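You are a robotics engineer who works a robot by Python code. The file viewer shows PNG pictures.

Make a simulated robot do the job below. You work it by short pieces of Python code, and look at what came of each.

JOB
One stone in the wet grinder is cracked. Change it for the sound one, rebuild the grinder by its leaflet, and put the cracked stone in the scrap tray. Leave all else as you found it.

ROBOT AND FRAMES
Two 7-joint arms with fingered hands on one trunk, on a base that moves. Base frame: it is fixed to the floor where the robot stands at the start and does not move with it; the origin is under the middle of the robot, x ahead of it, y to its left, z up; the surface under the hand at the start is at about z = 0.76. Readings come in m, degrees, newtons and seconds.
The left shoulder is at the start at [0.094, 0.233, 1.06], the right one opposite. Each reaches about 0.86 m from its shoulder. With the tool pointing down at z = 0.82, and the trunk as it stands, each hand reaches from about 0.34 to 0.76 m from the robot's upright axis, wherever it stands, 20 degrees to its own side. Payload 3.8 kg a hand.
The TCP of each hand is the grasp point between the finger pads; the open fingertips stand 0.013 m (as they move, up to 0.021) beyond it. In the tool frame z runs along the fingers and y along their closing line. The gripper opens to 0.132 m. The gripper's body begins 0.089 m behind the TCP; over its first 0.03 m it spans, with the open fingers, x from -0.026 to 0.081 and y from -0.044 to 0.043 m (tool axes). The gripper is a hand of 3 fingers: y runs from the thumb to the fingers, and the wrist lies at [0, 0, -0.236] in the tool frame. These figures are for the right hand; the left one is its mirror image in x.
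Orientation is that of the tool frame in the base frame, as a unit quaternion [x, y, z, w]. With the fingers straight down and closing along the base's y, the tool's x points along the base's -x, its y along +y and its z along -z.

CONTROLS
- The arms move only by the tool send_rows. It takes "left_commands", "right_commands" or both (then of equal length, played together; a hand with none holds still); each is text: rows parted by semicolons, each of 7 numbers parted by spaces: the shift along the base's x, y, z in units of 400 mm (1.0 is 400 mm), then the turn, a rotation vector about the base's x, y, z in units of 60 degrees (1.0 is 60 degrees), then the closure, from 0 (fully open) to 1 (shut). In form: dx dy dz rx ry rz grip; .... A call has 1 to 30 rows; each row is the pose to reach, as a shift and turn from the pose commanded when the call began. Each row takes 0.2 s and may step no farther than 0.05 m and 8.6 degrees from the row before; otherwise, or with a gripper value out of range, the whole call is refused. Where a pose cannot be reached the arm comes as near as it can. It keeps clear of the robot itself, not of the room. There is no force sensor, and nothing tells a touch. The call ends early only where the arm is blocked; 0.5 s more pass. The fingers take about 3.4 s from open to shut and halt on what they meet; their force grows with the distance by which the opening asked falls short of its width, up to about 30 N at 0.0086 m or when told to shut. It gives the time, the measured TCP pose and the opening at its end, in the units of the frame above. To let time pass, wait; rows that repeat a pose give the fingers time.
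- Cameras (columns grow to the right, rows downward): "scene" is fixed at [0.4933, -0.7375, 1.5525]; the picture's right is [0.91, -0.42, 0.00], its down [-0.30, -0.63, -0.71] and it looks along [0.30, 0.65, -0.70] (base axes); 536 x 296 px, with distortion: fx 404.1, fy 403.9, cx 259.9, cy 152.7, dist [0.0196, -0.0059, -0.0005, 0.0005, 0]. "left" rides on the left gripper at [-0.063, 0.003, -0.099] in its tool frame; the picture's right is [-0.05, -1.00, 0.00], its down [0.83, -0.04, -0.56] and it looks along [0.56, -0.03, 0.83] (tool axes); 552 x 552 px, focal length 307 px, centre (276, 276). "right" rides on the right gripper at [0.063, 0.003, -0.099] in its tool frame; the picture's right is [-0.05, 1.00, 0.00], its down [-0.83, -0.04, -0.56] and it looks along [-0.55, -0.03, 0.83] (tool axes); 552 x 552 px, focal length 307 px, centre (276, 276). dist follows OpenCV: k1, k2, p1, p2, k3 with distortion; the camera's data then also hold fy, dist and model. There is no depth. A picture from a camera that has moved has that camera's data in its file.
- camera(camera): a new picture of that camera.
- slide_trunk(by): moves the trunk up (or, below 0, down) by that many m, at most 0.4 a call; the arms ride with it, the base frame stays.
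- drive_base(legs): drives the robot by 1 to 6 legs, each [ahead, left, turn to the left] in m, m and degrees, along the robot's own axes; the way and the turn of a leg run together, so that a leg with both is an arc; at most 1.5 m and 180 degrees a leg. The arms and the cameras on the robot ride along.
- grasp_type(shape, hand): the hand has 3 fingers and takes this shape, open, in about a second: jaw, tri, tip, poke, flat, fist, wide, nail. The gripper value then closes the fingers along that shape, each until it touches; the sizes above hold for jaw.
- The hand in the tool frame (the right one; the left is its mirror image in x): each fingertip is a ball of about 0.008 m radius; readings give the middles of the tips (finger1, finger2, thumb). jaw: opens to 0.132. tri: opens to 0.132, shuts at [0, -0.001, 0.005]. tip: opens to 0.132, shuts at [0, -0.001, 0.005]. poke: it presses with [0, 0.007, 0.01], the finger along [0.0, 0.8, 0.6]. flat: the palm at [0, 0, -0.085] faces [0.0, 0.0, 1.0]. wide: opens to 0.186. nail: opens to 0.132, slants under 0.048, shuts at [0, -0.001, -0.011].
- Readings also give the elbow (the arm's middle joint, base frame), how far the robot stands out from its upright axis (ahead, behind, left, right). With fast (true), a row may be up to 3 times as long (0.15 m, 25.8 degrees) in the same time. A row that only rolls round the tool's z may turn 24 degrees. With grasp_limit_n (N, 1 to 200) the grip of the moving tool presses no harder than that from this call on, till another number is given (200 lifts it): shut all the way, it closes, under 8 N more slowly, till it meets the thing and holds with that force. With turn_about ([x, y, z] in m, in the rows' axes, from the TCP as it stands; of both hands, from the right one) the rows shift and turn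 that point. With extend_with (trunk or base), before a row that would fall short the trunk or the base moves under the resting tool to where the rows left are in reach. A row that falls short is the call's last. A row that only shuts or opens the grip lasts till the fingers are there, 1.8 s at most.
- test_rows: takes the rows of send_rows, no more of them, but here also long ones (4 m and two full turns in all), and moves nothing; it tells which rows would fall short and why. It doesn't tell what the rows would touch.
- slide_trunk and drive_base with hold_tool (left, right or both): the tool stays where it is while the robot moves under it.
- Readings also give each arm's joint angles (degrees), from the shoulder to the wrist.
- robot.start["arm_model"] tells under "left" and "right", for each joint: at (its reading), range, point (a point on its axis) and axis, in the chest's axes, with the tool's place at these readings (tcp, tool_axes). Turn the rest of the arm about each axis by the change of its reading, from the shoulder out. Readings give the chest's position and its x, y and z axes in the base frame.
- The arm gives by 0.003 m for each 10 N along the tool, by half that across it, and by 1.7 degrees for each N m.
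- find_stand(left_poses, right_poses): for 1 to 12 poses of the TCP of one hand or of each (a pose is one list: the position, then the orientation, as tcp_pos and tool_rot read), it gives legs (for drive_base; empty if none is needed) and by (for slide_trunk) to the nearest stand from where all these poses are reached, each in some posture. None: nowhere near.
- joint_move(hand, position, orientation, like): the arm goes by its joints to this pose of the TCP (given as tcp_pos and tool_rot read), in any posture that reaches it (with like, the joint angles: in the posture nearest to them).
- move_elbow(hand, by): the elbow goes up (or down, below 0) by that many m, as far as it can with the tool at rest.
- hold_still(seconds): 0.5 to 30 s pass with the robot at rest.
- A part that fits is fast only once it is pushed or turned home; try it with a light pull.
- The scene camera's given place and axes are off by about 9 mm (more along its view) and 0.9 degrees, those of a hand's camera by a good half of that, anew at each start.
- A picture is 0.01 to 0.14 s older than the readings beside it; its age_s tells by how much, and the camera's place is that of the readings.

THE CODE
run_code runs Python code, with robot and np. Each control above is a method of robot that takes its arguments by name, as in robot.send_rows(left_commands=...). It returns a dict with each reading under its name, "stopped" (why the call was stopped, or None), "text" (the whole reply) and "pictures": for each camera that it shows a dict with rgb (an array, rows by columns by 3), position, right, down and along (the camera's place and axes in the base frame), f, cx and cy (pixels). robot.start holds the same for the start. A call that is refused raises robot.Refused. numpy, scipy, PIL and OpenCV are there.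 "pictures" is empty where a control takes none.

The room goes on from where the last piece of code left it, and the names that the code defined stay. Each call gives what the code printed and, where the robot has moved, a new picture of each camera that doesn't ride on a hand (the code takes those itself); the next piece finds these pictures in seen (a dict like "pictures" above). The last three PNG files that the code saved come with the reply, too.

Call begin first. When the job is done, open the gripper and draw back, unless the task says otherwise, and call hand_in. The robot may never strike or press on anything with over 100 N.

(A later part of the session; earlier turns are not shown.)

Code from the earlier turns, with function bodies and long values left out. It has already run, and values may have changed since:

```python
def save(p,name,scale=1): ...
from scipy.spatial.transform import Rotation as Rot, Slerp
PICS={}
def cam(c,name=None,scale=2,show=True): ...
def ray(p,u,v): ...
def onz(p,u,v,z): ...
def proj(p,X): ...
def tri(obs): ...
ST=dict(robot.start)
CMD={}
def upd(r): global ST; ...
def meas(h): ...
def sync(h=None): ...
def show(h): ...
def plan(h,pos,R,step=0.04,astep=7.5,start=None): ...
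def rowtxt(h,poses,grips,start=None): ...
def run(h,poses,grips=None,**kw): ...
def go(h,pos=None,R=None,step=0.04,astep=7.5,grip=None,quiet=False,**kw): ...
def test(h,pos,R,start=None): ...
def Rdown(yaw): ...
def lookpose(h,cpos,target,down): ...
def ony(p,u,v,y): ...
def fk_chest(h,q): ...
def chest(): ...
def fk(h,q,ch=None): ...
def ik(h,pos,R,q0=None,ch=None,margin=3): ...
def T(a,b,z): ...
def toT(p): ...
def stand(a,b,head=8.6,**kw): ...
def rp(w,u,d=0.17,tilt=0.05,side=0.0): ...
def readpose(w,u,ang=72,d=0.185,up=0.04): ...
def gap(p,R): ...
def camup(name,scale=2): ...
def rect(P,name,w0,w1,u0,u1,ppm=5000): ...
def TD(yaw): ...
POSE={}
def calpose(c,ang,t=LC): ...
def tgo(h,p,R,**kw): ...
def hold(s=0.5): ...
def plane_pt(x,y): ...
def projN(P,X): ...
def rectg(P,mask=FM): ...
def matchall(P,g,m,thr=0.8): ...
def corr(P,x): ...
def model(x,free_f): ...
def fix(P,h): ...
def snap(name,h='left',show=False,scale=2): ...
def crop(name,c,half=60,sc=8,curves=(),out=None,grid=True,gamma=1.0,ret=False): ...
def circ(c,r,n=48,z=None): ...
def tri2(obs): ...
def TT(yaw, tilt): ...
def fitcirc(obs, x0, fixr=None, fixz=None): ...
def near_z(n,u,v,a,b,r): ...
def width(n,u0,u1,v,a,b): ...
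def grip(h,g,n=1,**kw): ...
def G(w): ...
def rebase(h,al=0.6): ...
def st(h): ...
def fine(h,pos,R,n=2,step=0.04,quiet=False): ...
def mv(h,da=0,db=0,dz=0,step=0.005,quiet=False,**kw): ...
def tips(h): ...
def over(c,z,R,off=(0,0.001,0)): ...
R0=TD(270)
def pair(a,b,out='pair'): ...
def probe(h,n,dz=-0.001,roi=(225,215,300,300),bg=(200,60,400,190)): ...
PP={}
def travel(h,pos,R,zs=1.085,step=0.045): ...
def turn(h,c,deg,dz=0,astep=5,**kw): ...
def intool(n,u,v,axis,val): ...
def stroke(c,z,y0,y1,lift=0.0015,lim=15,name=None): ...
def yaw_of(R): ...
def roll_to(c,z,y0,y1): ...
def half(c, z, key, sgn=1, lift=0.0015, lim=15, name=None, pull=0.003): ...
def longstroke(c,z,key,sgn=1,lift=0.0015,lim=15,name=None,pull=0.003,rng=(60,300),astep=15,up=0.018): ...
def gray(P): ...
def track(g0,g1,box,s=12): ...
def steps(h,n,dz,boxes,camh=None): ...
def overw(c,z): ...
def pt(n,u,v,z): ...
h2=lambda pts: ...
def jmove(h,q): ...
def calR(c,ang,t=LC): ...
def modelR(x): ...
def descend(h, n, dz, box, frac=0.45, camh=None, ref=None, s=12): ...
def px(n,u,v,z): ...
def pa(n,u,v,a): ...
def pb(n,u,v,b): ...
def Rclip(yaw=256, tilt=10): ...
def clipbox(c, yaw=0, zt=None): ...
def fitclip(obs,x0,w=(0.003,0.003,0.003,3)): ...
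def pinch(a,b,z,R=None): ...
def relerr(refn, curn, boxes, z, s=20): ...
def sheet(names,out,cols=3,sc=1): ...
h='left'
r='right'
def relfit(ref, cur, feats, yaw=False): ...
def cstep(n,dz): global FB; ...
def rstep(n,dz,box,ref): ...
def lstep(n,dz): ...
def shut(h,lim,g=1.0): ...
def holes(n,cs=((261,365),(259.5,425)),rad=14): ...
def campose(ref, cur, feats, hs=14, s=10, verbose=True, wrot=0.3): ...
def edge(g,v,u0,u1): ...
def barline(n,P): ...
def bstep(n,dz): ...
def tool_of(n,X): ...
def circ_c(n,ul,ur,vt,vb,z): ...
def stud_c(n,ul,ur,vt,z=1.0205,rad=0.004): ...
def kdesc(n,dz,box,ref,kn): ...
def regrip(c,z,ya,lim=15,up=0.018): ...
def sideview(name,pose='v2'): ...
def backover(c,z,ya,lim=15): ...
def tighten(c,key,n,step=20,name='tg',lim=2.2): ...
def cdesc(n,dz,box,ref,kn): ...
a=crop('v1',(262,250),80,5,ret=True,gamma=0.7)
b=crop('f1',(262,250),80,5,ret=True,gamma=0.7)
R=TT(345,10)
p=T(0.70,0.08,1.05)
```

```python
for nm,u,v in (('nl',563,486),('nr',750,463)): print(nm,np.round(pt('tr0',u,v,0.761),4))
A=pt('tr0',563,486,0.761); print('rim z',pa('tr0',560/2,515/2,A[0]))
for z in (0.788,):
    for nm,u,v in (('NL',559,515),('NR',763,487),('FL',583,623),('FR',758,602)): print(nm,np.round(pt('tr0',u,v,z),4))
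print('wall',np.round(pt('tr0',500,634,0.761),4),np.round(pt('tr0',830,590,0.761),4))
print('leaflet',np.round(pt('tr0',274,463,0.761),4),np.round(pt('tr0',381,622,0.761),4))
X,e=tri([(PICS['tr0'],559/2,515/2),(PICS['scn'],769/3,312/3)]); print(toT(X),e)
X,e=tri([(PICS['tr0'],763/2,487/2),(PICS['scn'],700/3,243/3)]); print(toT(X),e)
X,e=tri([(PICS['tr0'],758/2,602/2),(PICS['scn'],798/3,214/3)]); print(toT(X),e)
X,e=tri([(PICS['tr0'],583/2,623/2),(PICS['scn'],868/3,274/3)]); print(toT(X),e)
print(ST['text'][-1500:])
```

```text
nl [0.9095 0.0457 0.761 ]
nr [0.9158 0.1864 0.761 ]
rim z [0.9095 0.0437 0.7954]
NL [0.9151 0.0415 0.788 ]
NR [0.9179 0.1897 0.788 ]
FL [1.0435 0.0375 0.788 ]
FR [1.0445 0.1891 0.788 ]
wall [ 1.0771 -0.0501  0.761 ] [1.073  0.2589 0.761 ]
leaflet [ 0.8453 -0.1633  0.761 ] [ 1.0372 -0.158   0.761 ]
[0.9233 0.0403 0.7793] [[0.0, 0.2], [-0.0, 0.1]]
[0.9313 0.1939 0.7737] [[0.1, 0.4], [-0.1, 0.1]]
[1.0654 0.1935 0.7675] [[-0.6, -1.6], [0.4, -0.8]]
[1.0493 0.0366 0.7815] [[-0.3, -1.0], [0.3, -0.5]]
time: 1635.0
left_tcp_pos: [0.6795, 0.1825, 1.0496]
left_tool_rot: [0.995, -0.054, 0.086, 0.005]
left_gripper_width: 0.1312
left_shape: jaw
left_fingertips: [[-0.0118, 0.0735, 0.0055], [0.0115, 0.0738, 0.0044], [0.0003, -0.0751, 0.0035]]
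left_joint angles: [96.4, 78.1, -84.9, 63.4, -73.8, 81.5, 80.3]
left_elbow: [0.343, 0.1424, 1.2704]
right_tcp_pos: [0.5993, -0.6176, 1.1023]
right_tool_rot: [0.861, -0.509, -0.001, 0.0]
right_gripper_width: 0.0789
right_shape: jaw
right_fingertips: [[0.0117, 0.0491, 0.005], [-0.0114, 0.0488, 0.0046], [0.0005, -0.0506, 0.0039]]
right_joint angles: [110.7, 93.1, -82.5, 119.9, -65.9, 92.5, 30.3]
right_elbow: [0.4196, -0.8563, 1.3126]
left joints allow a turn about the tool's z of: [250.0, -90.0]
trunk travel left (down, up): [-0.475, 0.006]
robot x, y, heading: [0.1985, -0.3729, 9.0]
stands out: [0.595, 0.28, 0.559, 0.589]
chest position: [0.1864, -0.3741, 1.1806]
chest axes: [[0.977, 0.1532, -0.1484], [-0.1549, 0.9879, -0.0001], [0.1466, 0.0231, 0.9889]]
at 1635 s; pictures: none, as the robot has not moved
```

```python
TR=np.array([0.975,0.115])
for sa,sb in ((0.14,-0.12),(0.17,-0.12),(0.20,-0.12)):
  for tilt in (0,10,20,30):
    out=[]
    for z in (0.86,0.805):
        tgt=T(TR[0]-0.01-(sa-0.14),TR[1]-(sb+0.398),z); t=test(h,tgt,TT(360,tilt)); out.append(t[:110].replace('\n',' '))
    print(sa,sb,tilt,out)
try:
    print(robot.find_stand(left_poses=[[float(v) for v in np.r_[T(0.965,0.115,0.805),TD(360).as_quat()]]])['text'])
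except Exception as e: print(e)
```

```text
0.14 -0.12 0 ['left hand would fall short: row 2, 3, 4, 5 (row 2: the arm is stretched; short by 0.011 m and 0.0 degrees; no ', 'left hand would fall short: row 2, 3, 4, 5 (row 2: joint 4 at its end (1 is at the shoulder); short by 0.012 m']
0.14 -0.12 10 ['left hand would fall short: row 3, 4, 5 (row 3: the arm is stretched; short by 0.062 m and 3.0 degrees; no cle', 'left hand would fall short: row 3, 4, 5 (row 3: the arm is stretched; short by 0.066 m and 3.0 degrees; no cle']
0.14 -0.12 20 ['left hand would fall short: row 3, 4, 5 (row 3: the arm is stretched; short by 0.021 m and 1.0 degrees; no cle', 'left hand would fall short: row 3, 4, 5 (row 3: the arm is stretched; short by 0.028 m and 1.0 degrees; no cle']
0.14 -0.12 30 ['left hand would fall short: row 4, 5 (row 4: the arm is stretched; short by 0.05 m and 3.0 degrees; the last p', 'left hand would fall short: row 4, 5 (row 4: the arm is stretched; short by 0.064 m and 3.0 degrees; the last ']
0.17 -0.12 0 ['left hand would fall short: row 2, 3, 4 (row 2: the arm is stretched; short by 0.03 m and 1.0 degrees; no clea', 'left hand would fall short: row 3, 4, 5 (row 3: the arm is stretched; short by 0.074 m and 3.0 degrees; no cle']
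0.17 -0.12 10 ['left hand would fall short: row 3, 4 (row 3: the arm is stretched; short by 0.09 m and 4.0 degrees; no clear p', 'left hand would fall short: row 3, 4, 5 (row 3: the arm is stretched; short by 0.036 m and 1.0 degrees; no cle']
0.17 -0.12 20 ['left hand would fall short: row 3, 4 (row 3: the arm is stretched; short by 0.039 m and 2.0 degrees; the last ', 'left hand would fall short: row 4, 5 (row 4: the arm is stretched; short by 0.071 m and 3.0 degrees; the last ']
0.17 -0.12 30 ['left hand would fall short: row 4 (row 4: the arm is stretched; short by 0.076 m and 5.0 degrees; the last pos', 'left hand would fall short: row 4, 5 (row 4: the arm is stretched; short by 0.015 m and 1.0 degrees; the last ']
0.2 -0.12 0 ['left hand would fall short: row 2, 3, 4 (row 2: the arm is stretched; short by 0.003 m and 0.0 degrees; no cle', 'left hand would fall short: row 3, 4, 5 (row 3: the arm is stretched; short by 0.045 m and 2.0 degrees; no cle']
0.2 -0.12 10 ['left hand would fall short: row 3, 4 (row 3: the arm is stretched; short by 0.051 m and 2.0 degrees; no clear ', 'left hand would fall short: row 4, 5 (row 4: the arm is stretched; short by 0.078 m and 3.0 degrees; the last ']
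0.2 -0.12 20 ['left hand would fall short: row 4 (row 4: the arm is stretched; short by 0.081 m and 4.0 degrees; the last pos', 'left hand would fall short: row 4, 5 (row 4: the arm is stretched; short by 0.023 m and 1.0 degrees; the last ']
0.2 -0.12 30 ['left hand would fall short: row 4 (row 4: the arm is stretched; short by 0.015 m and 1.0 degrees; the last pos', 'left hand would fall short: row 5 (row 5: the arm is stretched; short by 0.041 m and 3.0 degrees; the last pos']
legs: [[0.075, 0.3, 0.0], [0.0, 0.0, -60.0]]
by: -0.1
at 1635 s; pictures: scene
```

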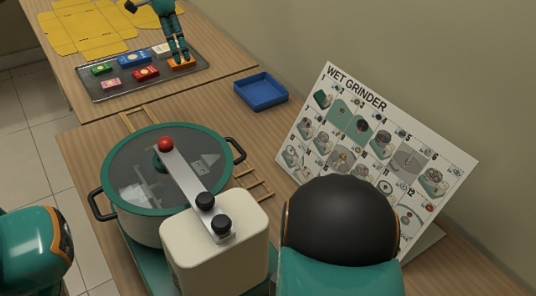

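```python
def equiv(p,R,sa,sb,head):
    # the pose, as seen from a planned stand, expressed for the present stand
    x,y,h0=ST['robot x, y, heading']; Q=Rot.from_euler('z',h0-(head+8.6),degrees=True)
    return np.array([x,y,0])+Q.apply(p-T(sa,sb,0)),Q*R
def sh_pos():
    c=np.array(ST['chest position']); A=np.array(ST['chest axes']); return c,A
print(np.round(toT(np.array(ST['chest position'])),3))
for sa,sb,head in ((0.15,-0.10,-35),(0.15,-0.10,-50),(0.15,-0.10,-60),(0.15,-0.06,-50)):
  for tilt in (0,12,20):
    out=[]
    for z in (0.87,0.803):
        p,R=equiv(T(0.968,0.112,z),TT(360,tilt),sa,sb,head); t=test(h,p,R); out.append(t[:90].replace('\n',' '))
    print(sa,sb,head,tilt,out)
sheet(['kc7','i2','i5','n0','lq13l','ns10'],'A')
```

```text
[ 0.128 -0.398  1.181]
0.15 -0.1 -35 0 ['left hand would fall short: row 3 (row 3: the arm is stretched; short by 0.07 m and 15.0 d', 'left hand would fall short: row 3 (row 3: the arm is stretched; short by 0.094 m and 16.0 ']
0.15 -0.1 -35 12 ['every row is in reach left fingertips at the last pose, as now bent (base frame): [[0.684,', 'left hand would fall short: row 3 (row 3: the arm is stretched; short by 0.008 m and 1.0 d']
0.15 -0.1 -35 20 ['every row is in reach left fingertips at the last pose, as now bent (base frame): [[0.685,', 'every row is in reach left fingertips at the last pose, as now bent (base frame): [[0.685,']
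0.15 -0.1 -50 0 ['left hand would fall short: row 4 (row 4: the arm is stretched; short by 0.007 m and 1.0 d', 'left hand would fall short: row 5 (row 5: the arm is stretched; short by 0.03 m and 5.0 de']
0.15 -0.1 -50 12 ['every row is in reach left fingertips at the last pose, as now bent (base frame): [[0.497,', 'every row is in reach left fingertips at the last pose, as now bent (base frame): [[0.497,']
0.15 -0.1 -50 20 ['every row is in reach left fingertips at the last pose, as now bent (base frame): [[0.497,', 'every row is in reach left fingertips at the last pose, as now bent (base frame): [[0.497,']
0.15 -0.1 -60 0 ['every row is in reach left fingertips at the last pose, as now bent (base frame): [[0.359,', 'every row is in reach left fingertips at the last pose, as now bent (base frame): [[0.359,']
0.15 -0.1 -60 12 ['every row is in reach left fingertips at the last pose, as now bent (base frame): [[0.36, ', 'every row is in reach left fingertips at the last pose, as now bent (base frame): [[0.36, ']
0.15 -0.1 -60 20 ['every row is in reach left fingertips at the last pose, as now bent (base frame): [[0.36, ', 'every row is in reach left fingertips at the last pose, as now bent (base frame): [[0.36, ']
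0.15 -0.06 -50 0 ['every row is in reach left fingertips at the last pose, as now bent (base frame): [[0.53, ', 'left hand would fall short: row 4 (row 4: the arm is stretched; short by 0.022 m and 4.0 d']
0.15 -0.06 -50 12 ['every row is in reach left fingertips at the last pose, as now bent (base frame): [[0.531,', 'every row is in reach left fingertips at the last pose, as now bent (base frame): [[0.531,']
0.15 -0.06 -50 20 ['every row is in reach left fingertips at the last pose, as now bent (base frame): [[0.532,', 'every row is in reach left fingertips at the last pose, as now bent (base frame): [[0.532,']
at 1635 s; pictures: scene, A.png
```

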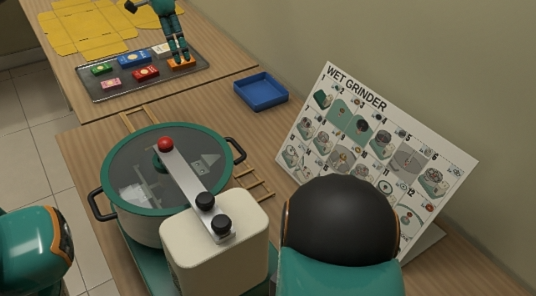

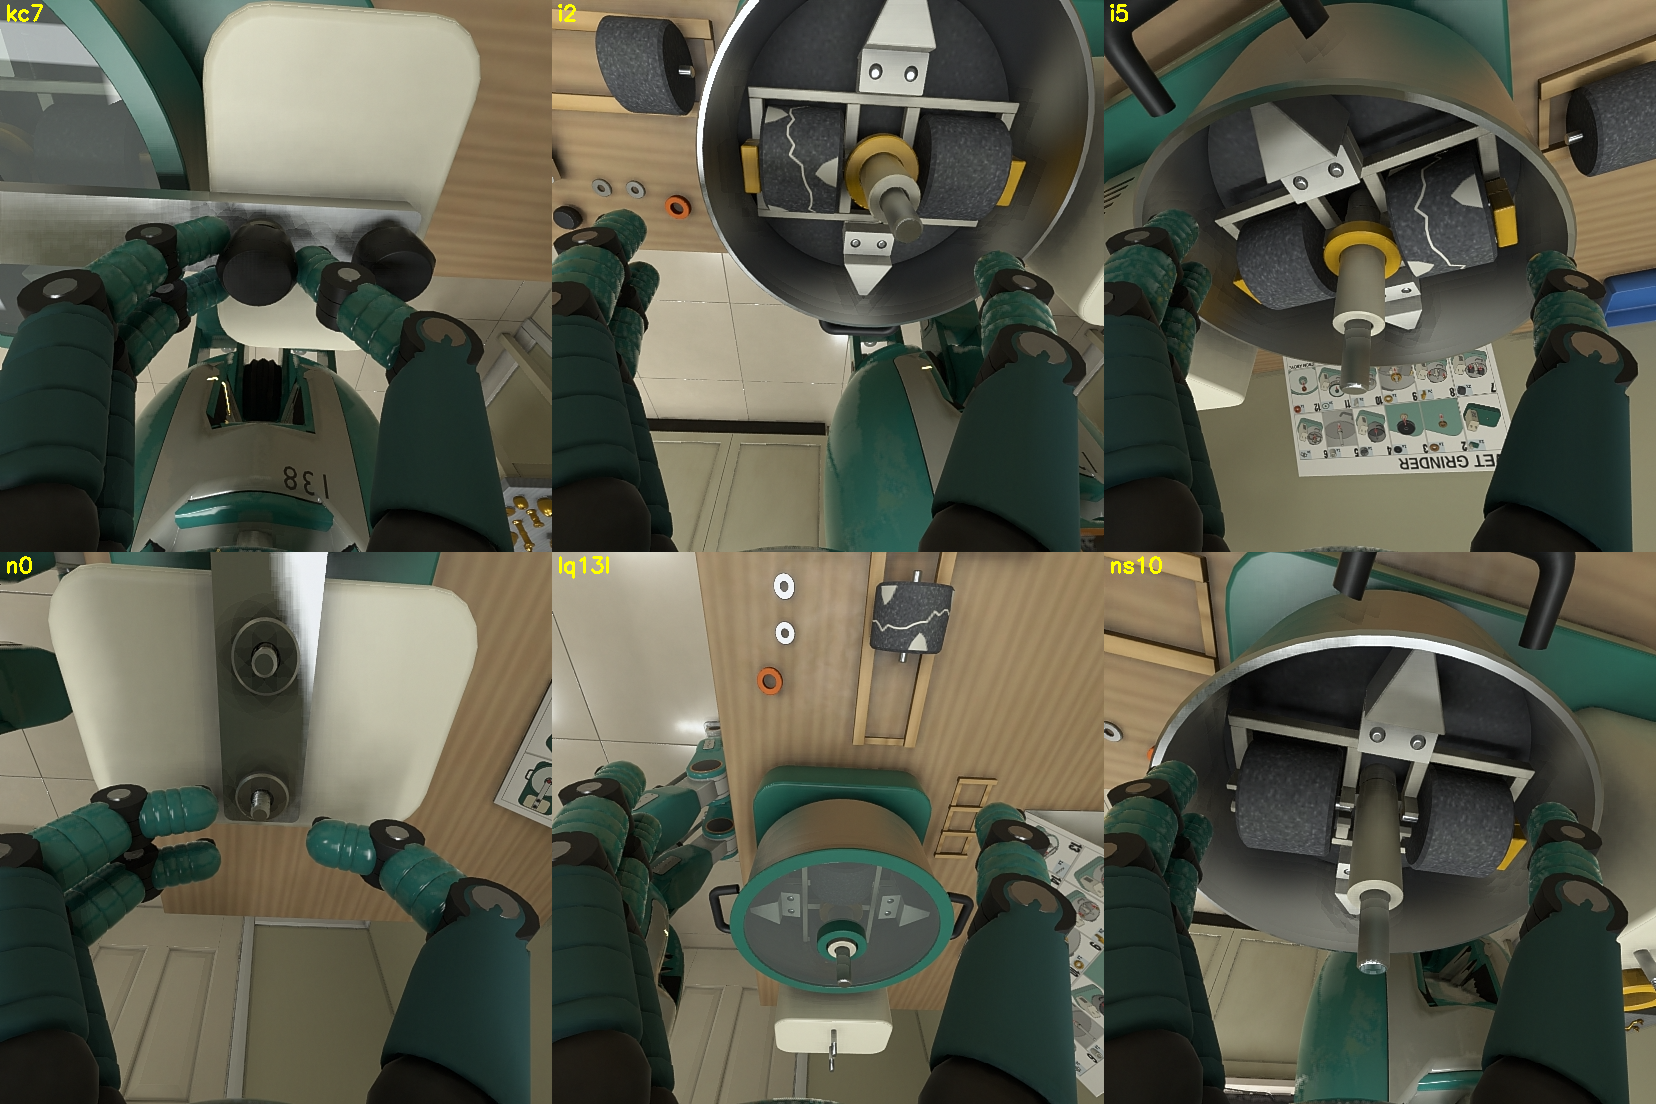

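```python
snap('z0',h); 
c=robot.camera(camera='scene'); 
from PIL import Image
Image.fromarray(c['pictures']['scene']['rgb']).resize((1072,592)).save('sc.png')
print(c['text'])
```

```text
taken
at 1635 s; pictures: sc.png
```

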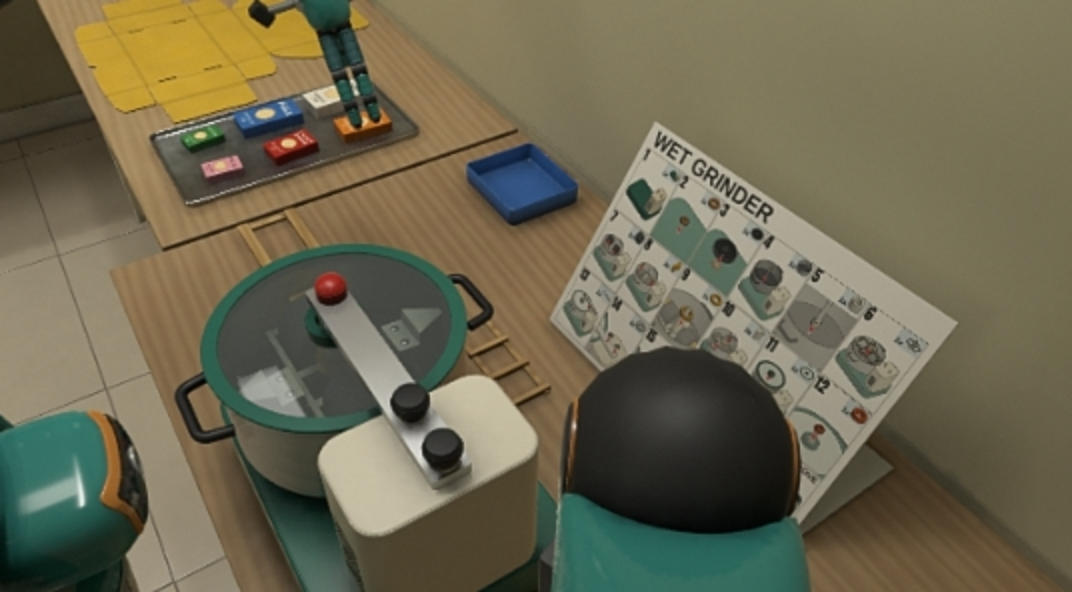

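```python
sheet(['z0','oq5','tr0'],'sh',3,1)
print({k:ST[k] for k in ST if k not in('text',)})
print(PP['old'])
Rt=TT(360,0)
for z in (0.803,0.87):
    print(robot.find_stand(left_poses=[list(map(float,np.r_[T(0.968,0.112,z),Rt.as_quat()]))])['text'])
```

```text
{'stopped': None, 'time': 1635.0, 'left_tcp_pos': [0.6795, 0.1825, 1.0496], 'left_tool_rot': [0.995, -0.054, 0.086, 0.005], 'left_gripper_width': 0.1312, 'left_shape': 'jaw', 'left_fingertips': [[-0.0118, 0.0735, 0.0055], [0.0115, 0.0738, 0.0044], [0.0003, -0.0751, 0.0035]], 'left_joint angles': [96.4, 78.1, -84.9, 63.4, -73.8, 81.5, 80.3], 'left_elbow': [0.343, 0.1424, 1.2704], 'right_tcp_pos': [0.5993, -0.6176, 1.1023], 'right_tool_rot': [0.861, -0.509, -0.001, 0.0], 'right_gripper_width': 0.0789, 'right_shape': 'jaw', 'right_fingertips': [[0.0117, 0.0491, 0.005], [-0.0114, 0.0488, 0.0046], [0.0005, -0.0506, 0.0039]], 'right_joint angles': [110.7, 93.1, -82.5, 119.9, -65.9, 92.5, 30.3], 'right_elbow': [0.4196, -0.8563, 1.3126], 'trunk travel left (down, up)': [-0.475, 0.006], 'robot x, y, heading': [0.1985, -0.3729, 9.0], 'stands out': [0.595, 0.28, 0.559, 0.589], 'chest position': [0.1864, -0.3741, 1.1806], 'chest axes': [[0.977, 0.1532, -0.1484], [-0.1549, 0.9879, -0.0001], [0.1466, 0.0231, 0.9889]], 'pictures': {'scene': {'position': array([ 0.4933, -0.7375,  1.5525]), 'right': array([ 0.9066, -0.4219,  0.    ]), 'down': array([-0.2955, -0.6349, -0.7138]), 'along': array([ 0.3012,  0.6472, -0.7003]), 'f': 404.1, 'cx': 259.9, 'cy': 152.7, 'fy': 403.9, 'dist': array([ 0.0196, -0.0059, -0.0005,  0.0005,  0.    ]), 'model': 'radial', 'age_s': 0.051, 'rgb': array([[[ 32,  85,  76],
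        [ 34,  86,  77],
        [ 33,  84,  75],
        ...,
        [130, 124,  93],
        [130, 123,  93],
        [129, 121,  91]],

       [[ 34,  87,  78],
        [ 35,  87,  78],
        [ 33,  85,  75],
        ...,
        [129, 122,  93],
        [130, 123,  93],
        [128, 120,  91]],

       [[ 33,  86,  77],
        [ 35,  87,  78],
        [ 34,  86,  76],
        ...,
        [127, 120,  91],
        [128, 122,  92],
        [128, 122,  92]],

       ...,

       [[ 45,  44,  35],
        [ 41,  41,  33],
        [ 36,  36,  28],
        ...,
        [ 80,  73,  53],
        [ 81,  73,  54],
        [ 81,  74,  54]],

       [[ 45,  45,  36],
        [ 39,  39,  31],
        [ 36,  39,  31],
        ...,
        [ 82,  74,  53],
        [ 81,  74,  53],
        [ 81,  74,  53]],

       [[ 48,  49,  40],
        [ 41,  43,  35],
        [ 48,  53,  45],
        ...,
        [ 82,  73,  51],
        [ 80,  73,  51],
        [ 80,  74,  52]]], shape=(296, 536, 3), dtype=uint8)}, 'right': {'position': array([ 0.4254, -0.3617,  1.1092]), 'right': array([0.0508, 0.9987, 0.0005]), 'down': array([ 0.8297, -0.0425,  0.5565]), 'along': array([ 0.5559, -0.0279, -0.8308]), 'f': 307.1, 'cx': 276.0, 'cy': 276.0, 'age_s': 0.048, 'rgb': array([[[180, 168, 138],
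        [179, 167, 138],
        [179, 167, 139],
        ...,
        [124, 104,  75],
        [124, 104,  74],
        [124, 103,  74]],

       [[178, 166, 137],
        [179, 167, 138],
        [178, 166, 138],
        ...,
        [124, 105,  75],
        [124, 104,  74],
        [123, 103,  73]],

       [[178, 165, 137],
        [177, 165, 137],
        [178, 166, 138],
        ...,
        [122, 103,  74],
        [123, 104,  74],
        [122, 104,  73]],

       ...,

       [[ 22,  40,  36],
        [ 23,  41,  36],
        [ 23,  40,  35],
        ...,
        [ 24,  44,  41],
        [ 24,  44,  41],
        [ 24,  44,  41]],

       [[ 23,  41,  36],
        [ 23,  40,  35],
        [ 22,  39,  34],
        ...,
        [ 24,  44,  40],
        [ 24,  44,  41],
        [ 24,  44,  41]],

       [[ 24,  40,  36],
        [ 24,  40,  36],
        [ 24,  41,  35],
        ...,
        [ 24,  44,  40],
        [ 24,  44,  41],
        [ 22,  43,  41]]], shape=(552, 552, 3), dtype=uint8)}, 'left': {'position': array([0.6169, 0.1344, 1.1102]), 'right': array([ 0.0529, -0.9986, -0.0004]), 'down': array([-0.8306, -0.0442,  0.5551]), 'along': array([-0.5544, -0.0289, -0.8317]), 'f': 307.1, 'cx': 276.0, 'cy': 276.0, 'age_s': 0.027, 'rgb': array([[[163, 139, 102],
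        [162, 140, 103],
        [161, 140, 103],
        ...,
        [ 31,  68,  57],
        [ 28,  65,  54],
        [ 28,  66,  54]],

       [[162, 138, 102],
        [160, 137, 101],
        [159, 137, 101],
        ...,
        [ 29,  66,  55],
        [ 28,  64,  53],
        [ 27,  63,  51]],

       [[161, 137, 101],
        [160, 136, 100],
        [159, 136, 101],
        ...,
        [ 30,  67,  55],
        [ 30,  66,  55],
        [ 28,  64,  53]],

       ...,

       [[ 24,  23,  16],
        [ 24,  23,  16],
        [ 25,  24,  17],
        ...,
        [113, 110,  84],
        [114, 111,  85],
        [112, 110,  84]],

       [[ 25,  23,  16],
        [ 24,  23,  16],
        [ 25,  23,  16],
        ...,
        [112, 109,  84],
        [113, 110,  85],
        [112, 109,  83]],

       [[ 26,  25,  18],
        [ 25,  24,  17],
        [ 25,  24,  17],
        ...,
        [113, 109,  84],
        [113, 109,  83],
        [115, 110,  84]]], shape=(552, 552, 3), dtype=uint8)}}, 'arm_model': {'left': {'at': [130.0, 56.74, -70.48, 82.12, -74.5, 105.46, -32.49], 'range': [[-66.0, 170.0], [-23.0, 147.0], [-147.0, 147.0], [2.0, 144.0], [-164.0, 164.0], [-115.0, 115.0], [-172.0, 172.0]], 'point': [[0.0196, 0.1739, -0.0002], [0.0352, 0.233, 0.0318], [0.0923, 0.2776, 0.0959], [0.2328, 0.3557, 0.257], [0.2799, 0.2955, 0.321], [0.3453, 0.1311, 0.4193], [0.3721, 0.1311, 0.3712]], 'axis': [[0.0001, -0.9553, -0.2955], [-0.6432, -0.2264, 0.7315], [-0.5903, -0.4619, -0.662], [0.7692, -0.0731, -0.6349], [-0.3235, 0.8123, -0.4854], [0.7367, 0.5381, 0.4096], [-0.4862, 0.0005, 0.8739]], 'slides': [False, False, False, False, False, False, False], 'tcp': [0.4602, 0.131, 0.2127], 'tool_axes': [[-0.8739, -0.0011, -0.4862], [-0.0007, 1.0, -0.0009], [0.4862, -0.0005, -0.8739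]]}, 'right': {'at': [139.32, 1.38, 89.86, 97.02, 73.33, 107.72, 17.16], 'range': [[-66.0, 170.0], [-23.0, 147.0], [-147.0, 147.0], [2.0, 144.0], [-164.0, 164.0], [-115.0, 115.0], [-172.0, 172.0]], 'point': [[0.0196, -0.1739, -0.0002], [0.0329, -0.2323, 0.0341], [0.0935, -0.1863, 0.0937], [0.2402, -0.1043, 0.2472], [0.2685, -0.18, 0.3056], [0.2882, -0.364, 0.3874], [0.315, -0.3641, 0.3394]], 'axis': [[-0.0001, -0.9553, 0.2955], [0.7587, -0.1926, -0.6224], [0.6269, 0.476, 0.6169], [0.7591, -0.1947, -0.6212], [0.0976, -0.9094, 0.4043], [0.8343, 0.2962, 0.465], [0.4872, -0.0014, -0.8733]], 'slides': [False, False, False, False, False, False, False], 'tcp': [0.4034, -0.3644, 0.181], 'tool_axes': [[-0.8733, -0.0012, -0.4872], [-0.0004, 1.0, -0.0018], [0.4872, -0.0014, -0.8733]]}}, "left joints allow a turn about the tool's z of": [250.0, -90.0], "right joints allow a turn about the tool's z of": [140.0, -200.0], 'right hand out of reach, approached as far as the arm can': 'row 1', 'taken': ''}
((array([0.5829, 0.0873, 0.81  ]), Rotation.from_matrix(array([[ 0.1495, -0.9888,  0.    ],
                            [-0.9888, -0.1495, -0.    ],
                            [ 0.    , -0.    , -1.    ]]))), (array([0.5822, 0.0889, 0.8117]), Rotation.from_matrix(array([[ 0.148 , -0.989 ,  0.0058],
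                            [-0.989 , -0.148 , -0.0024],
                            [ 0.0032, -0.0054, -1.    ]]))))
legs: [[0.075, 0.3, 0.0], [0.0, 0.0, -60.0]]
by: -0.1
legs: [[0.075, 0.3, 0.0], [0.0, 0.0, -60.0]]
by: -0.1
at 1635 s; pictures: scene, sh.png
```

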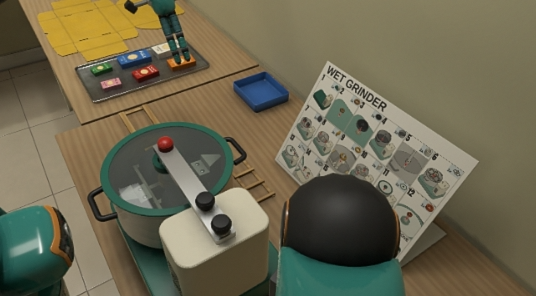

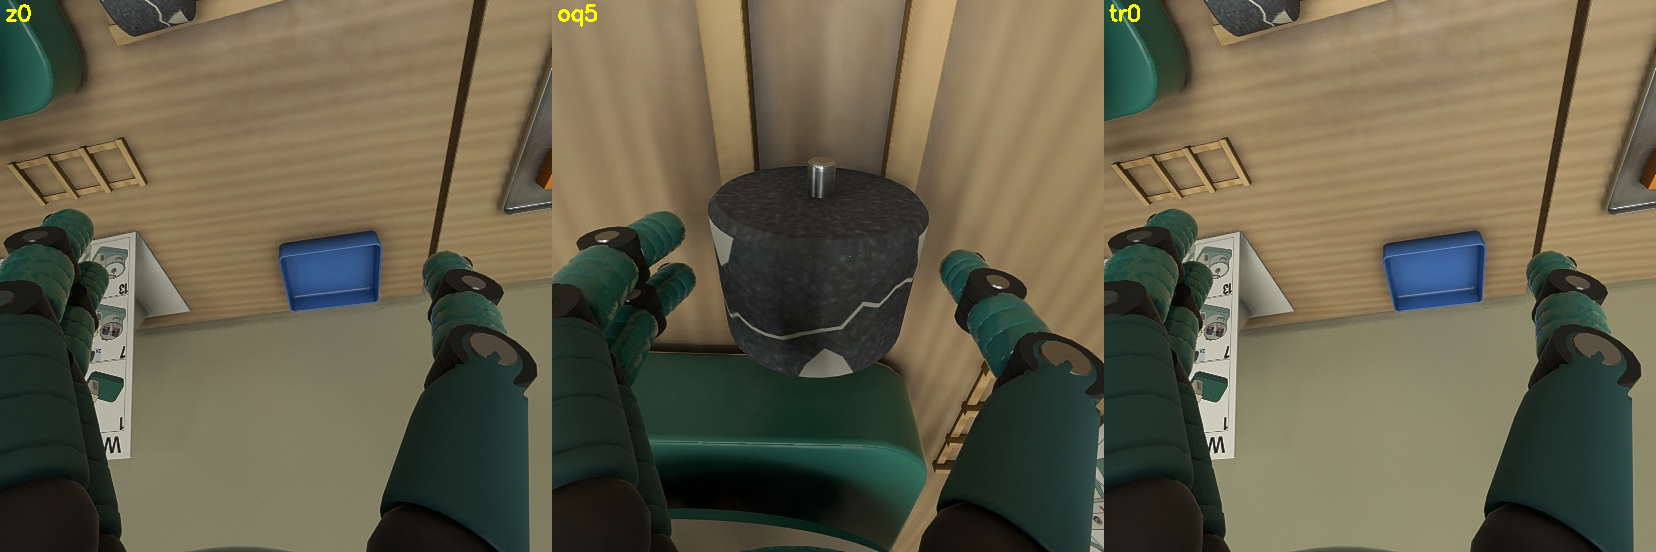

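```python
def tt(hh,p,R):
    t=test(hh,p,R); return t[:160].replace('\n',' ')
for sa,sb,hd,tl in [(0.14,-0.09,-40,20),(0.14,-0.09,-45,20),(0.13,-0.08,-45,22),(0.14,-0.09,-35,25),(0.13,-0.08,-40,25)]:
    print(sa,sb,hd,tl)
    for nm,p,R in [('pick',T(0.59,0,0.811),TT(270,tl)),('pickup',T(0.59,0,0.90),TT(270,tl)),('place',T(0.975,0.115,0.80),TT(360,tl)),('above',T(0.975,0.115,0.87),TT(360,tl))]:
        print('  ',nm,tt(h,*equiv(p,R,sa,sb,hd)))
print(tt(h,T(0.52,0.05,1.10),TT(330,10)))
print(tt(r,T(0.44,-0.80,1.14),TD(290)))
```

```text
0.14 -0.09 -40 20
   pick every row is in reach left fingertips at the last pose, as now bent (base frame): [[0.371, -0.024, 0.802], [0.388, -0.039, 0.81], [0.476, 0.081, 0.807]]
   pickup every row is in reach left fingertips at the last pose, as now bent (base frame): [[0.371, -0.024, 0.891], [0.388, -0.039, 0.899], [0.476, 0.081, 0.896]]
   place every row is in reach left fingertips at the last pose, as now bent (base frame): [[0.642, 0.335, 0.791], [0.657, 0.353, 0.799], [0.536, 0.441, 0.796]]
   above every row is in reach left fingertips at the last pose, as now bent (base frame): [[0.642, 0.335, 0.861], [0.657, 0.353, 0.869], [0.536, 0.441, 0.866]]
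0.14 -0.09 -45 20
   pick every row is in reach left fingertips at the last pose, as now bent (base frame): [[0.34, -0.011, 0.802], [0.358, -0.024, 0.81], [0.436, 0.103, 0.807]]
   pickup every row is in reach left fingertips at the last pose, as now bent (base frame): [[0.34, -0.011, 0.891], [0.358, -0.024, 0.899], [0.436, 0.103, 0.896]]
   place every row is in reach left fingertips at the last pose, as now bent (base frame): [[0.578, 0.371, 0.791], [0.592, 0.39, 0.799], [0.464, 0.468, 0.796]]
   above every row is in reach left fingertips at the last pose, as now bent (base frame): [[0.578, 0.371, 0.861], [0.592, 0.39, 0.869], [0.464, 0.468, 0.866]]
0.13 -0.08 -45 22
   pick every row is in reach left fingertips at the last pose, as now bent (base frame): [[0.354, -0.009, 0.802], [0.372, -0.022, 0.811], [0.45, 0.106, 0.807]]
   pickup every row is in reach left fingertips at the last pose, as now bent (base frame): [[0.354, -0.009, 0.891], [0.372, -0.022, 0.9], [0.45, 0.106, 0.896]]
   place every row is in reach left fingertips at the last pose, as now bent (base frame): [[0.593, 0.374, 0.791], [0.606, 0.392, 0.8], [0.478, 0.47, 0.796]]
   above every row is in reach left fingertips at the last pose, as now bent (base frame): [[0.593, 0.374, 0.861], [0.606, 0.392, 0.87], [0.478, 0.47, 0.866]]
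0.14 -0.09 -35 25
   pick every row is in reach left fingertips at the last pose, as now bent (base frame): [[0.401, -0.041, 0.802], [0.416, -0.057, 0.812], [0.515, 0.055, 0.807]]
   pickup every row is in reach left fingertips at the last pose, as now bent (base frame): [[0.401, -0.041, 0.891], [0.416, -0.057, 0.901], [0.515, 0.055, 0.896]]
   place every row is in reach left fingertips at the last pose, as now bent (base frame): [[0.703, 0.295, 0.791], [0.718, 0.31, 0.801], [0.606, 0.409, 0.796]]
   above every row is in reach left fingertips at the last pose, as now bent (base frame): [[0.703, 0.295, 0.861], [0.718, 0.31, 0.871], [0.606, 0.409, 0.866]]
0.13 -0.08 -40 25
   pick every row is in reach left fingertips at the last pose, as now bent (base frame): [[0.385, -0.024, 0.802], [0.402, -0.038, 0.812], [0.491, 0.082, 0.807]]
   pickup every row is in reach left fingertips at the last pose, as now bent (base frame): [[0.385, -0.024, 0.891], [0.402, -0.038, 0.901], [0.491, 0.082, 0.896]]
   place every row is in reach left fingertips at the last pose, as now bent (base frame): [[0.656, 0.337, 0.79], [0.671, 0.354, 0.801], [0.551, 0.443, 0.796]]
   above every row is in reach left fingertips at the last pose, as now bent (base frame): [[0.656, 0.337, 0.86], [0.671, 0.354, 0.871], [0.551, 0.443, 0.866]]
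every row is in reach left fingertips at the last pose, as now bent (base frame): [[0.47, 0.062, 1.093], [0.492, 0.053, 1.097], [0.535, 0.196, 1.096]]
every row is in reach right fingertips at the last pose, as now bent (base frame): [[0.518, -0.759, 1.136], [0.506, -0.738, 1.136], [0.599, -0.701, 1.137]]
at 1635 s; pictures: scene
```

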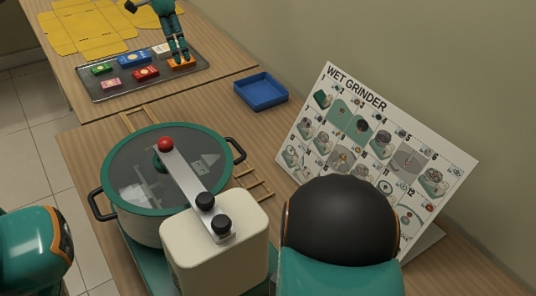

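```python
sync()
tgo(r,T(0.44,-0.80,1.14),TD(290),quiet=True); st(r)
tgo(h,T(0.52,0.05,1.10),TT(330,10),quiet=True); st(h)
ok=tgo(h,T(0.33,0.20,1.08),TD(250),quiet=True); st(h)
snap('fl0',h,show=True)
print(ST['stands out'],ST['chest position'],ST['left_elbow'],ST['right_elbow'])
```

```text
right T [ 0.4398 -0.7994  1.1363] yaw 290.3 z [-0.     0.003 -1.   ] w 0.079 q [110.4, 112.4, -78.6, 120.4, -63.3, 101.8, 14.1] t 1636.2
left T [0.5209 0.0486 1.099 ] yaw 330.0 z [ 0.149 -0.086 -0.985] w 0.1312 q [97.5, 109.4, -77.9, 107.4, -68.6, 85.4, 80.0] t 1637.7
left T [0.3313 0.2007 1.0798] yaw 250.0 z [ 0.002  0.004 -1.   ] w 0.1312 q [101.4, 137.8, -89.5, 107.8, -73.8, 96.0, -29.3] t 1640.6
[0.372, 0.28, 0.683, 0.618] [0.187, -0.3747, 1.178] [0.025, 0.1296, 1.2761] [0.3255, -0.9039, 1.2964]
at 1641 s; pictures: scene, fl0.png
```

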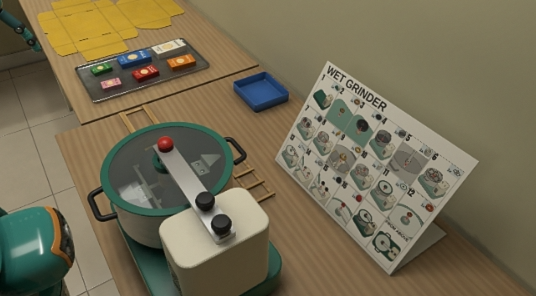

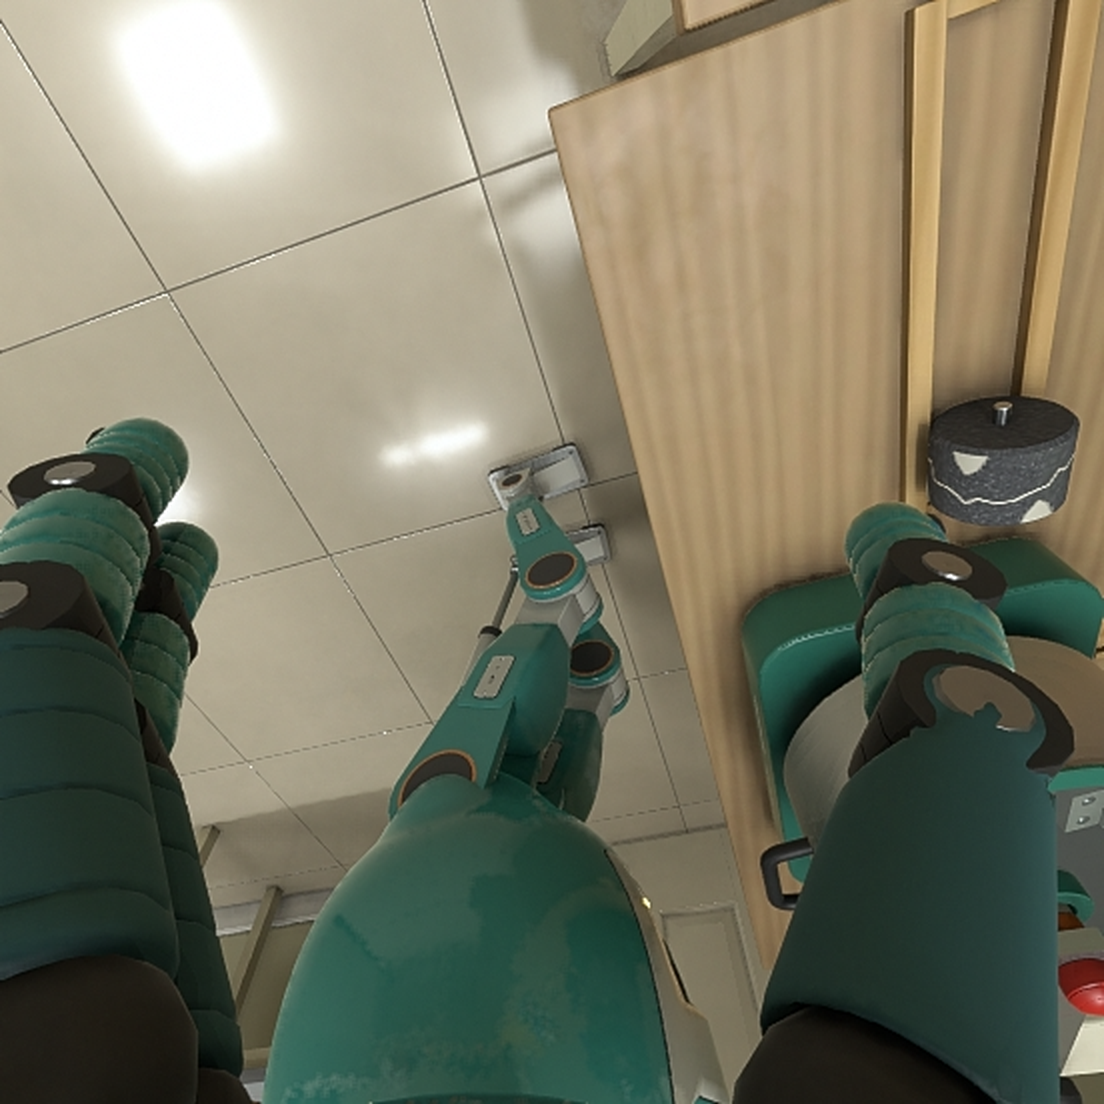

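```python
tgo(h,T(0.50,0.05,1.12),TT(315,10),quiet=True); st(h)
rr=stand(0.13,-0.08,head=ST['robot x, y, heading'][2])
print(rr['text'][:300]); st(h); st(r)
```

```text
left T [0.5007 0.0511 1.1214] yaw 315.3 z [ 0.124 -0.127 -0.984] w 0.1312 q [100.6, 111.8, -77.5, 106.8, -64.7, 90.1, 63.9] t 1642.9
stand [ 0.1293 -0.0804  0.    ] 8.9
time: 1646.7
left_tcp_pos: [0.4295, 0.4379, 1.1201]
left_tool_rot: [0.946, -0.311, 0.084, 0.028]
left_gripper_width: 0.1312
left_shape: jaw
left_fingertips: [[-0.0118, 0.0735, 0.0055], [0.0115, 0.0738, 0.0044], [0.0003, -0.0751, 0.0035]]
left_joint angles: [100.6, 111.9, -77.6, 106.9, -64.7, 90.0, 6
left T [0.4902 0.3688 1.1201] yaw 315.0 z [ 0.124 -0.125 -0.984] w 0.1312 q [100.6, 111.9, -77.6, 106.9, -64.7, 90.0, 63.7] t 1646.7
right T [ 0.4296 -0.4801  1.1385] yaw 290.2 z [-0.002  0.001 -1.   ] w 0.079 q [110.6, 112.5, -78.3, 120.3, -63.3, 102.1, 14.2] t 1646.7
at 1647 s; pictures: scene
```

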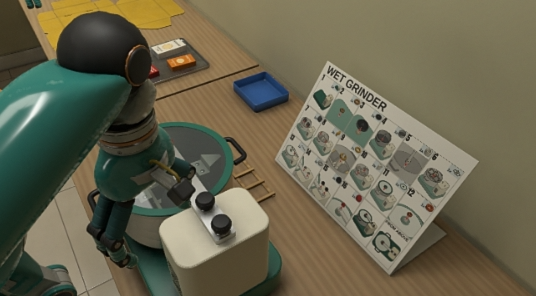

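```python
rr=upd(robot.drive_base(legs=[[0,0,-20]])); sync(); print(ST['robot x, y, heading']); st(h)
if not rr['stopped']:
    rr=upd(robot.drive_base(legs=[[0,0,-20]])); sync(); print(ST['robot x, y, heading']); st(h); st(r)
x,y,hd=ST['robot x, y, heading']; print(toT(np.array([x,y,0])),hd-8.6)
snap('tn0',h,show=True)
for nm,p,R in [('pick',T(0.59,0,0.811),TT(270,22)),('pickup',T(0.59,0,0.90),TT(270,22)),('place',T(0.975,0.115,0.80),TT(360,22)),('above',T(0.975,0.115,0.87),TT(360,22)),('above2',T(0.96,0.115,0.90),TT(360,22))]:
    print('  ',nm,tt(h,p,R)[:100])
```

```text
[0.1391, -0.0586, -11.1]
left T [0.6215 0.2184 1.122 ] yaw 295.0 z [ 0.073 -0.159 -0.985] w 0.1312 q [100.6, 111.8, -77.6, 106.9, -64.7, 90.0, 63.7] t 1648.3
[0.1407, -0.0637, -31.5]
left T [0.6942 0.0323 1.1205] yaw 275.0 z [ 0.013 -0.174 -0.985] w 0.1312 q [100.6, 111.8, -77.6, 106.9, -64.7, 90.0, 63.7] t 1649.8
right T [ 0.1018 -0.5778  1.1369] yaw 250.1 z [-0.001  0.002 -1.   ] w 0.079 q [110.6, 112.5, -78.3, 120.4, -63.2, 102.1, 14.2] t 1649.8
[ 0.1296 -0.084   0.    ] -40.1
   pick every row is in reach left fingertips at the last pose, as now bent (base frame): [[0.509, 0.086, 0.
   pickup every row is in reach left fingertips at the last pose, as now bent (base frame): [[0.509, 0.086, 0.
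   place every row is in reach left fingertips at the last pose, as now bent (base frame): [[0.949, 0.185, 0.
   above every row is in reach left fingertips at the last pose, as now bent (base frame): [[0.949, 0.185, 0.
   above2 every row is in reach left fingertips at the last pose, as now bent (base frame): [[0.934, 0.183, 0.
at 1650 s; pictures: scene, tn0.png
```

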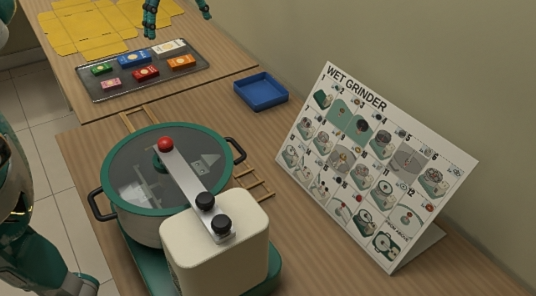

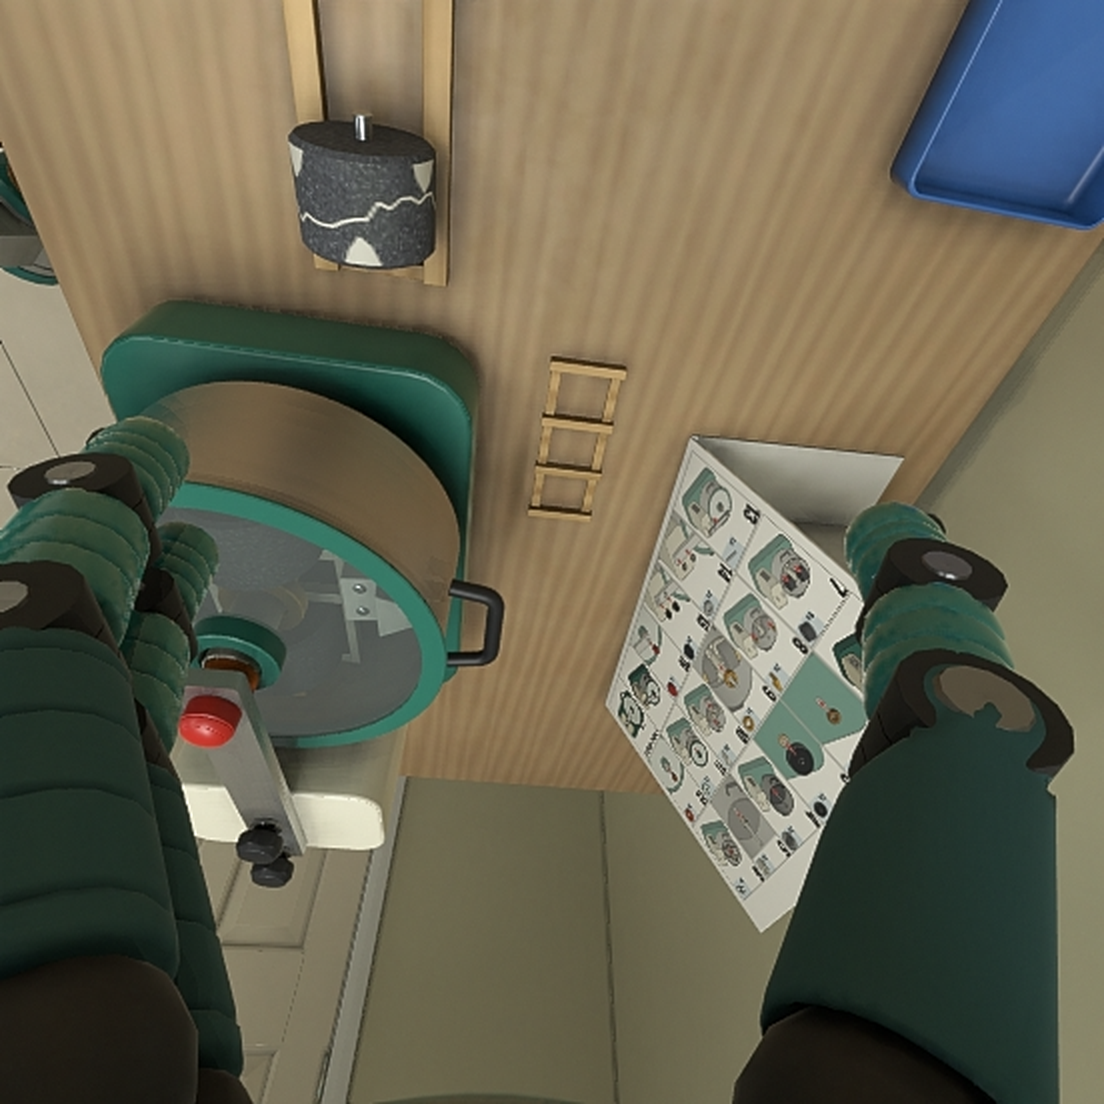

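```python
grip(h,G(0.10),2)
tgo(h,T(0.80,0.115,1.00),TT(330,22),quiet=True); st(h)
tgo(h,T(0.88,0.115,0.95),TT(360,22),quiet=True); st(h); snap('ty0',h,show=True)
tgo(h,T(0.965,0.115,0.87),TT(360,22),quiet=True); st(h); snap('ty1',h,show=True)
print(ST['chest position'],ST['trunk travel left (down, up)'])
```

```text
left T [0.7989 0.1146 1.    ] yaw 330.1 z [ 0.326 -0.185 -0.927] w 0.1019 q [83.5, 118.0, -89.7, 105.0, -79.1, 52.8, 104.7] t 1653.6
left T [0.8798 0.1148 0.9507] yaw 359.7 z [ 0.376  0.005 -0.926] w 0.1019 q [79.2, 101.7, -89.6, 88.3, -90.9, 54.4, 138.4] t 1655.4
left T [0.9661 0.1127 0.8691] yaw 359.8 z [ 0.376  0.003 -0.927] w 0.1019 q [72.3, 81.6, -91.4, 54.3, -77.6, 47.1, 119.5] t 1656.5
[0.1308, -0.0531, 1.1789] [-0.475, 0.006]
at 1656 s; pictures: scene, ty0.png, ty1.png
```

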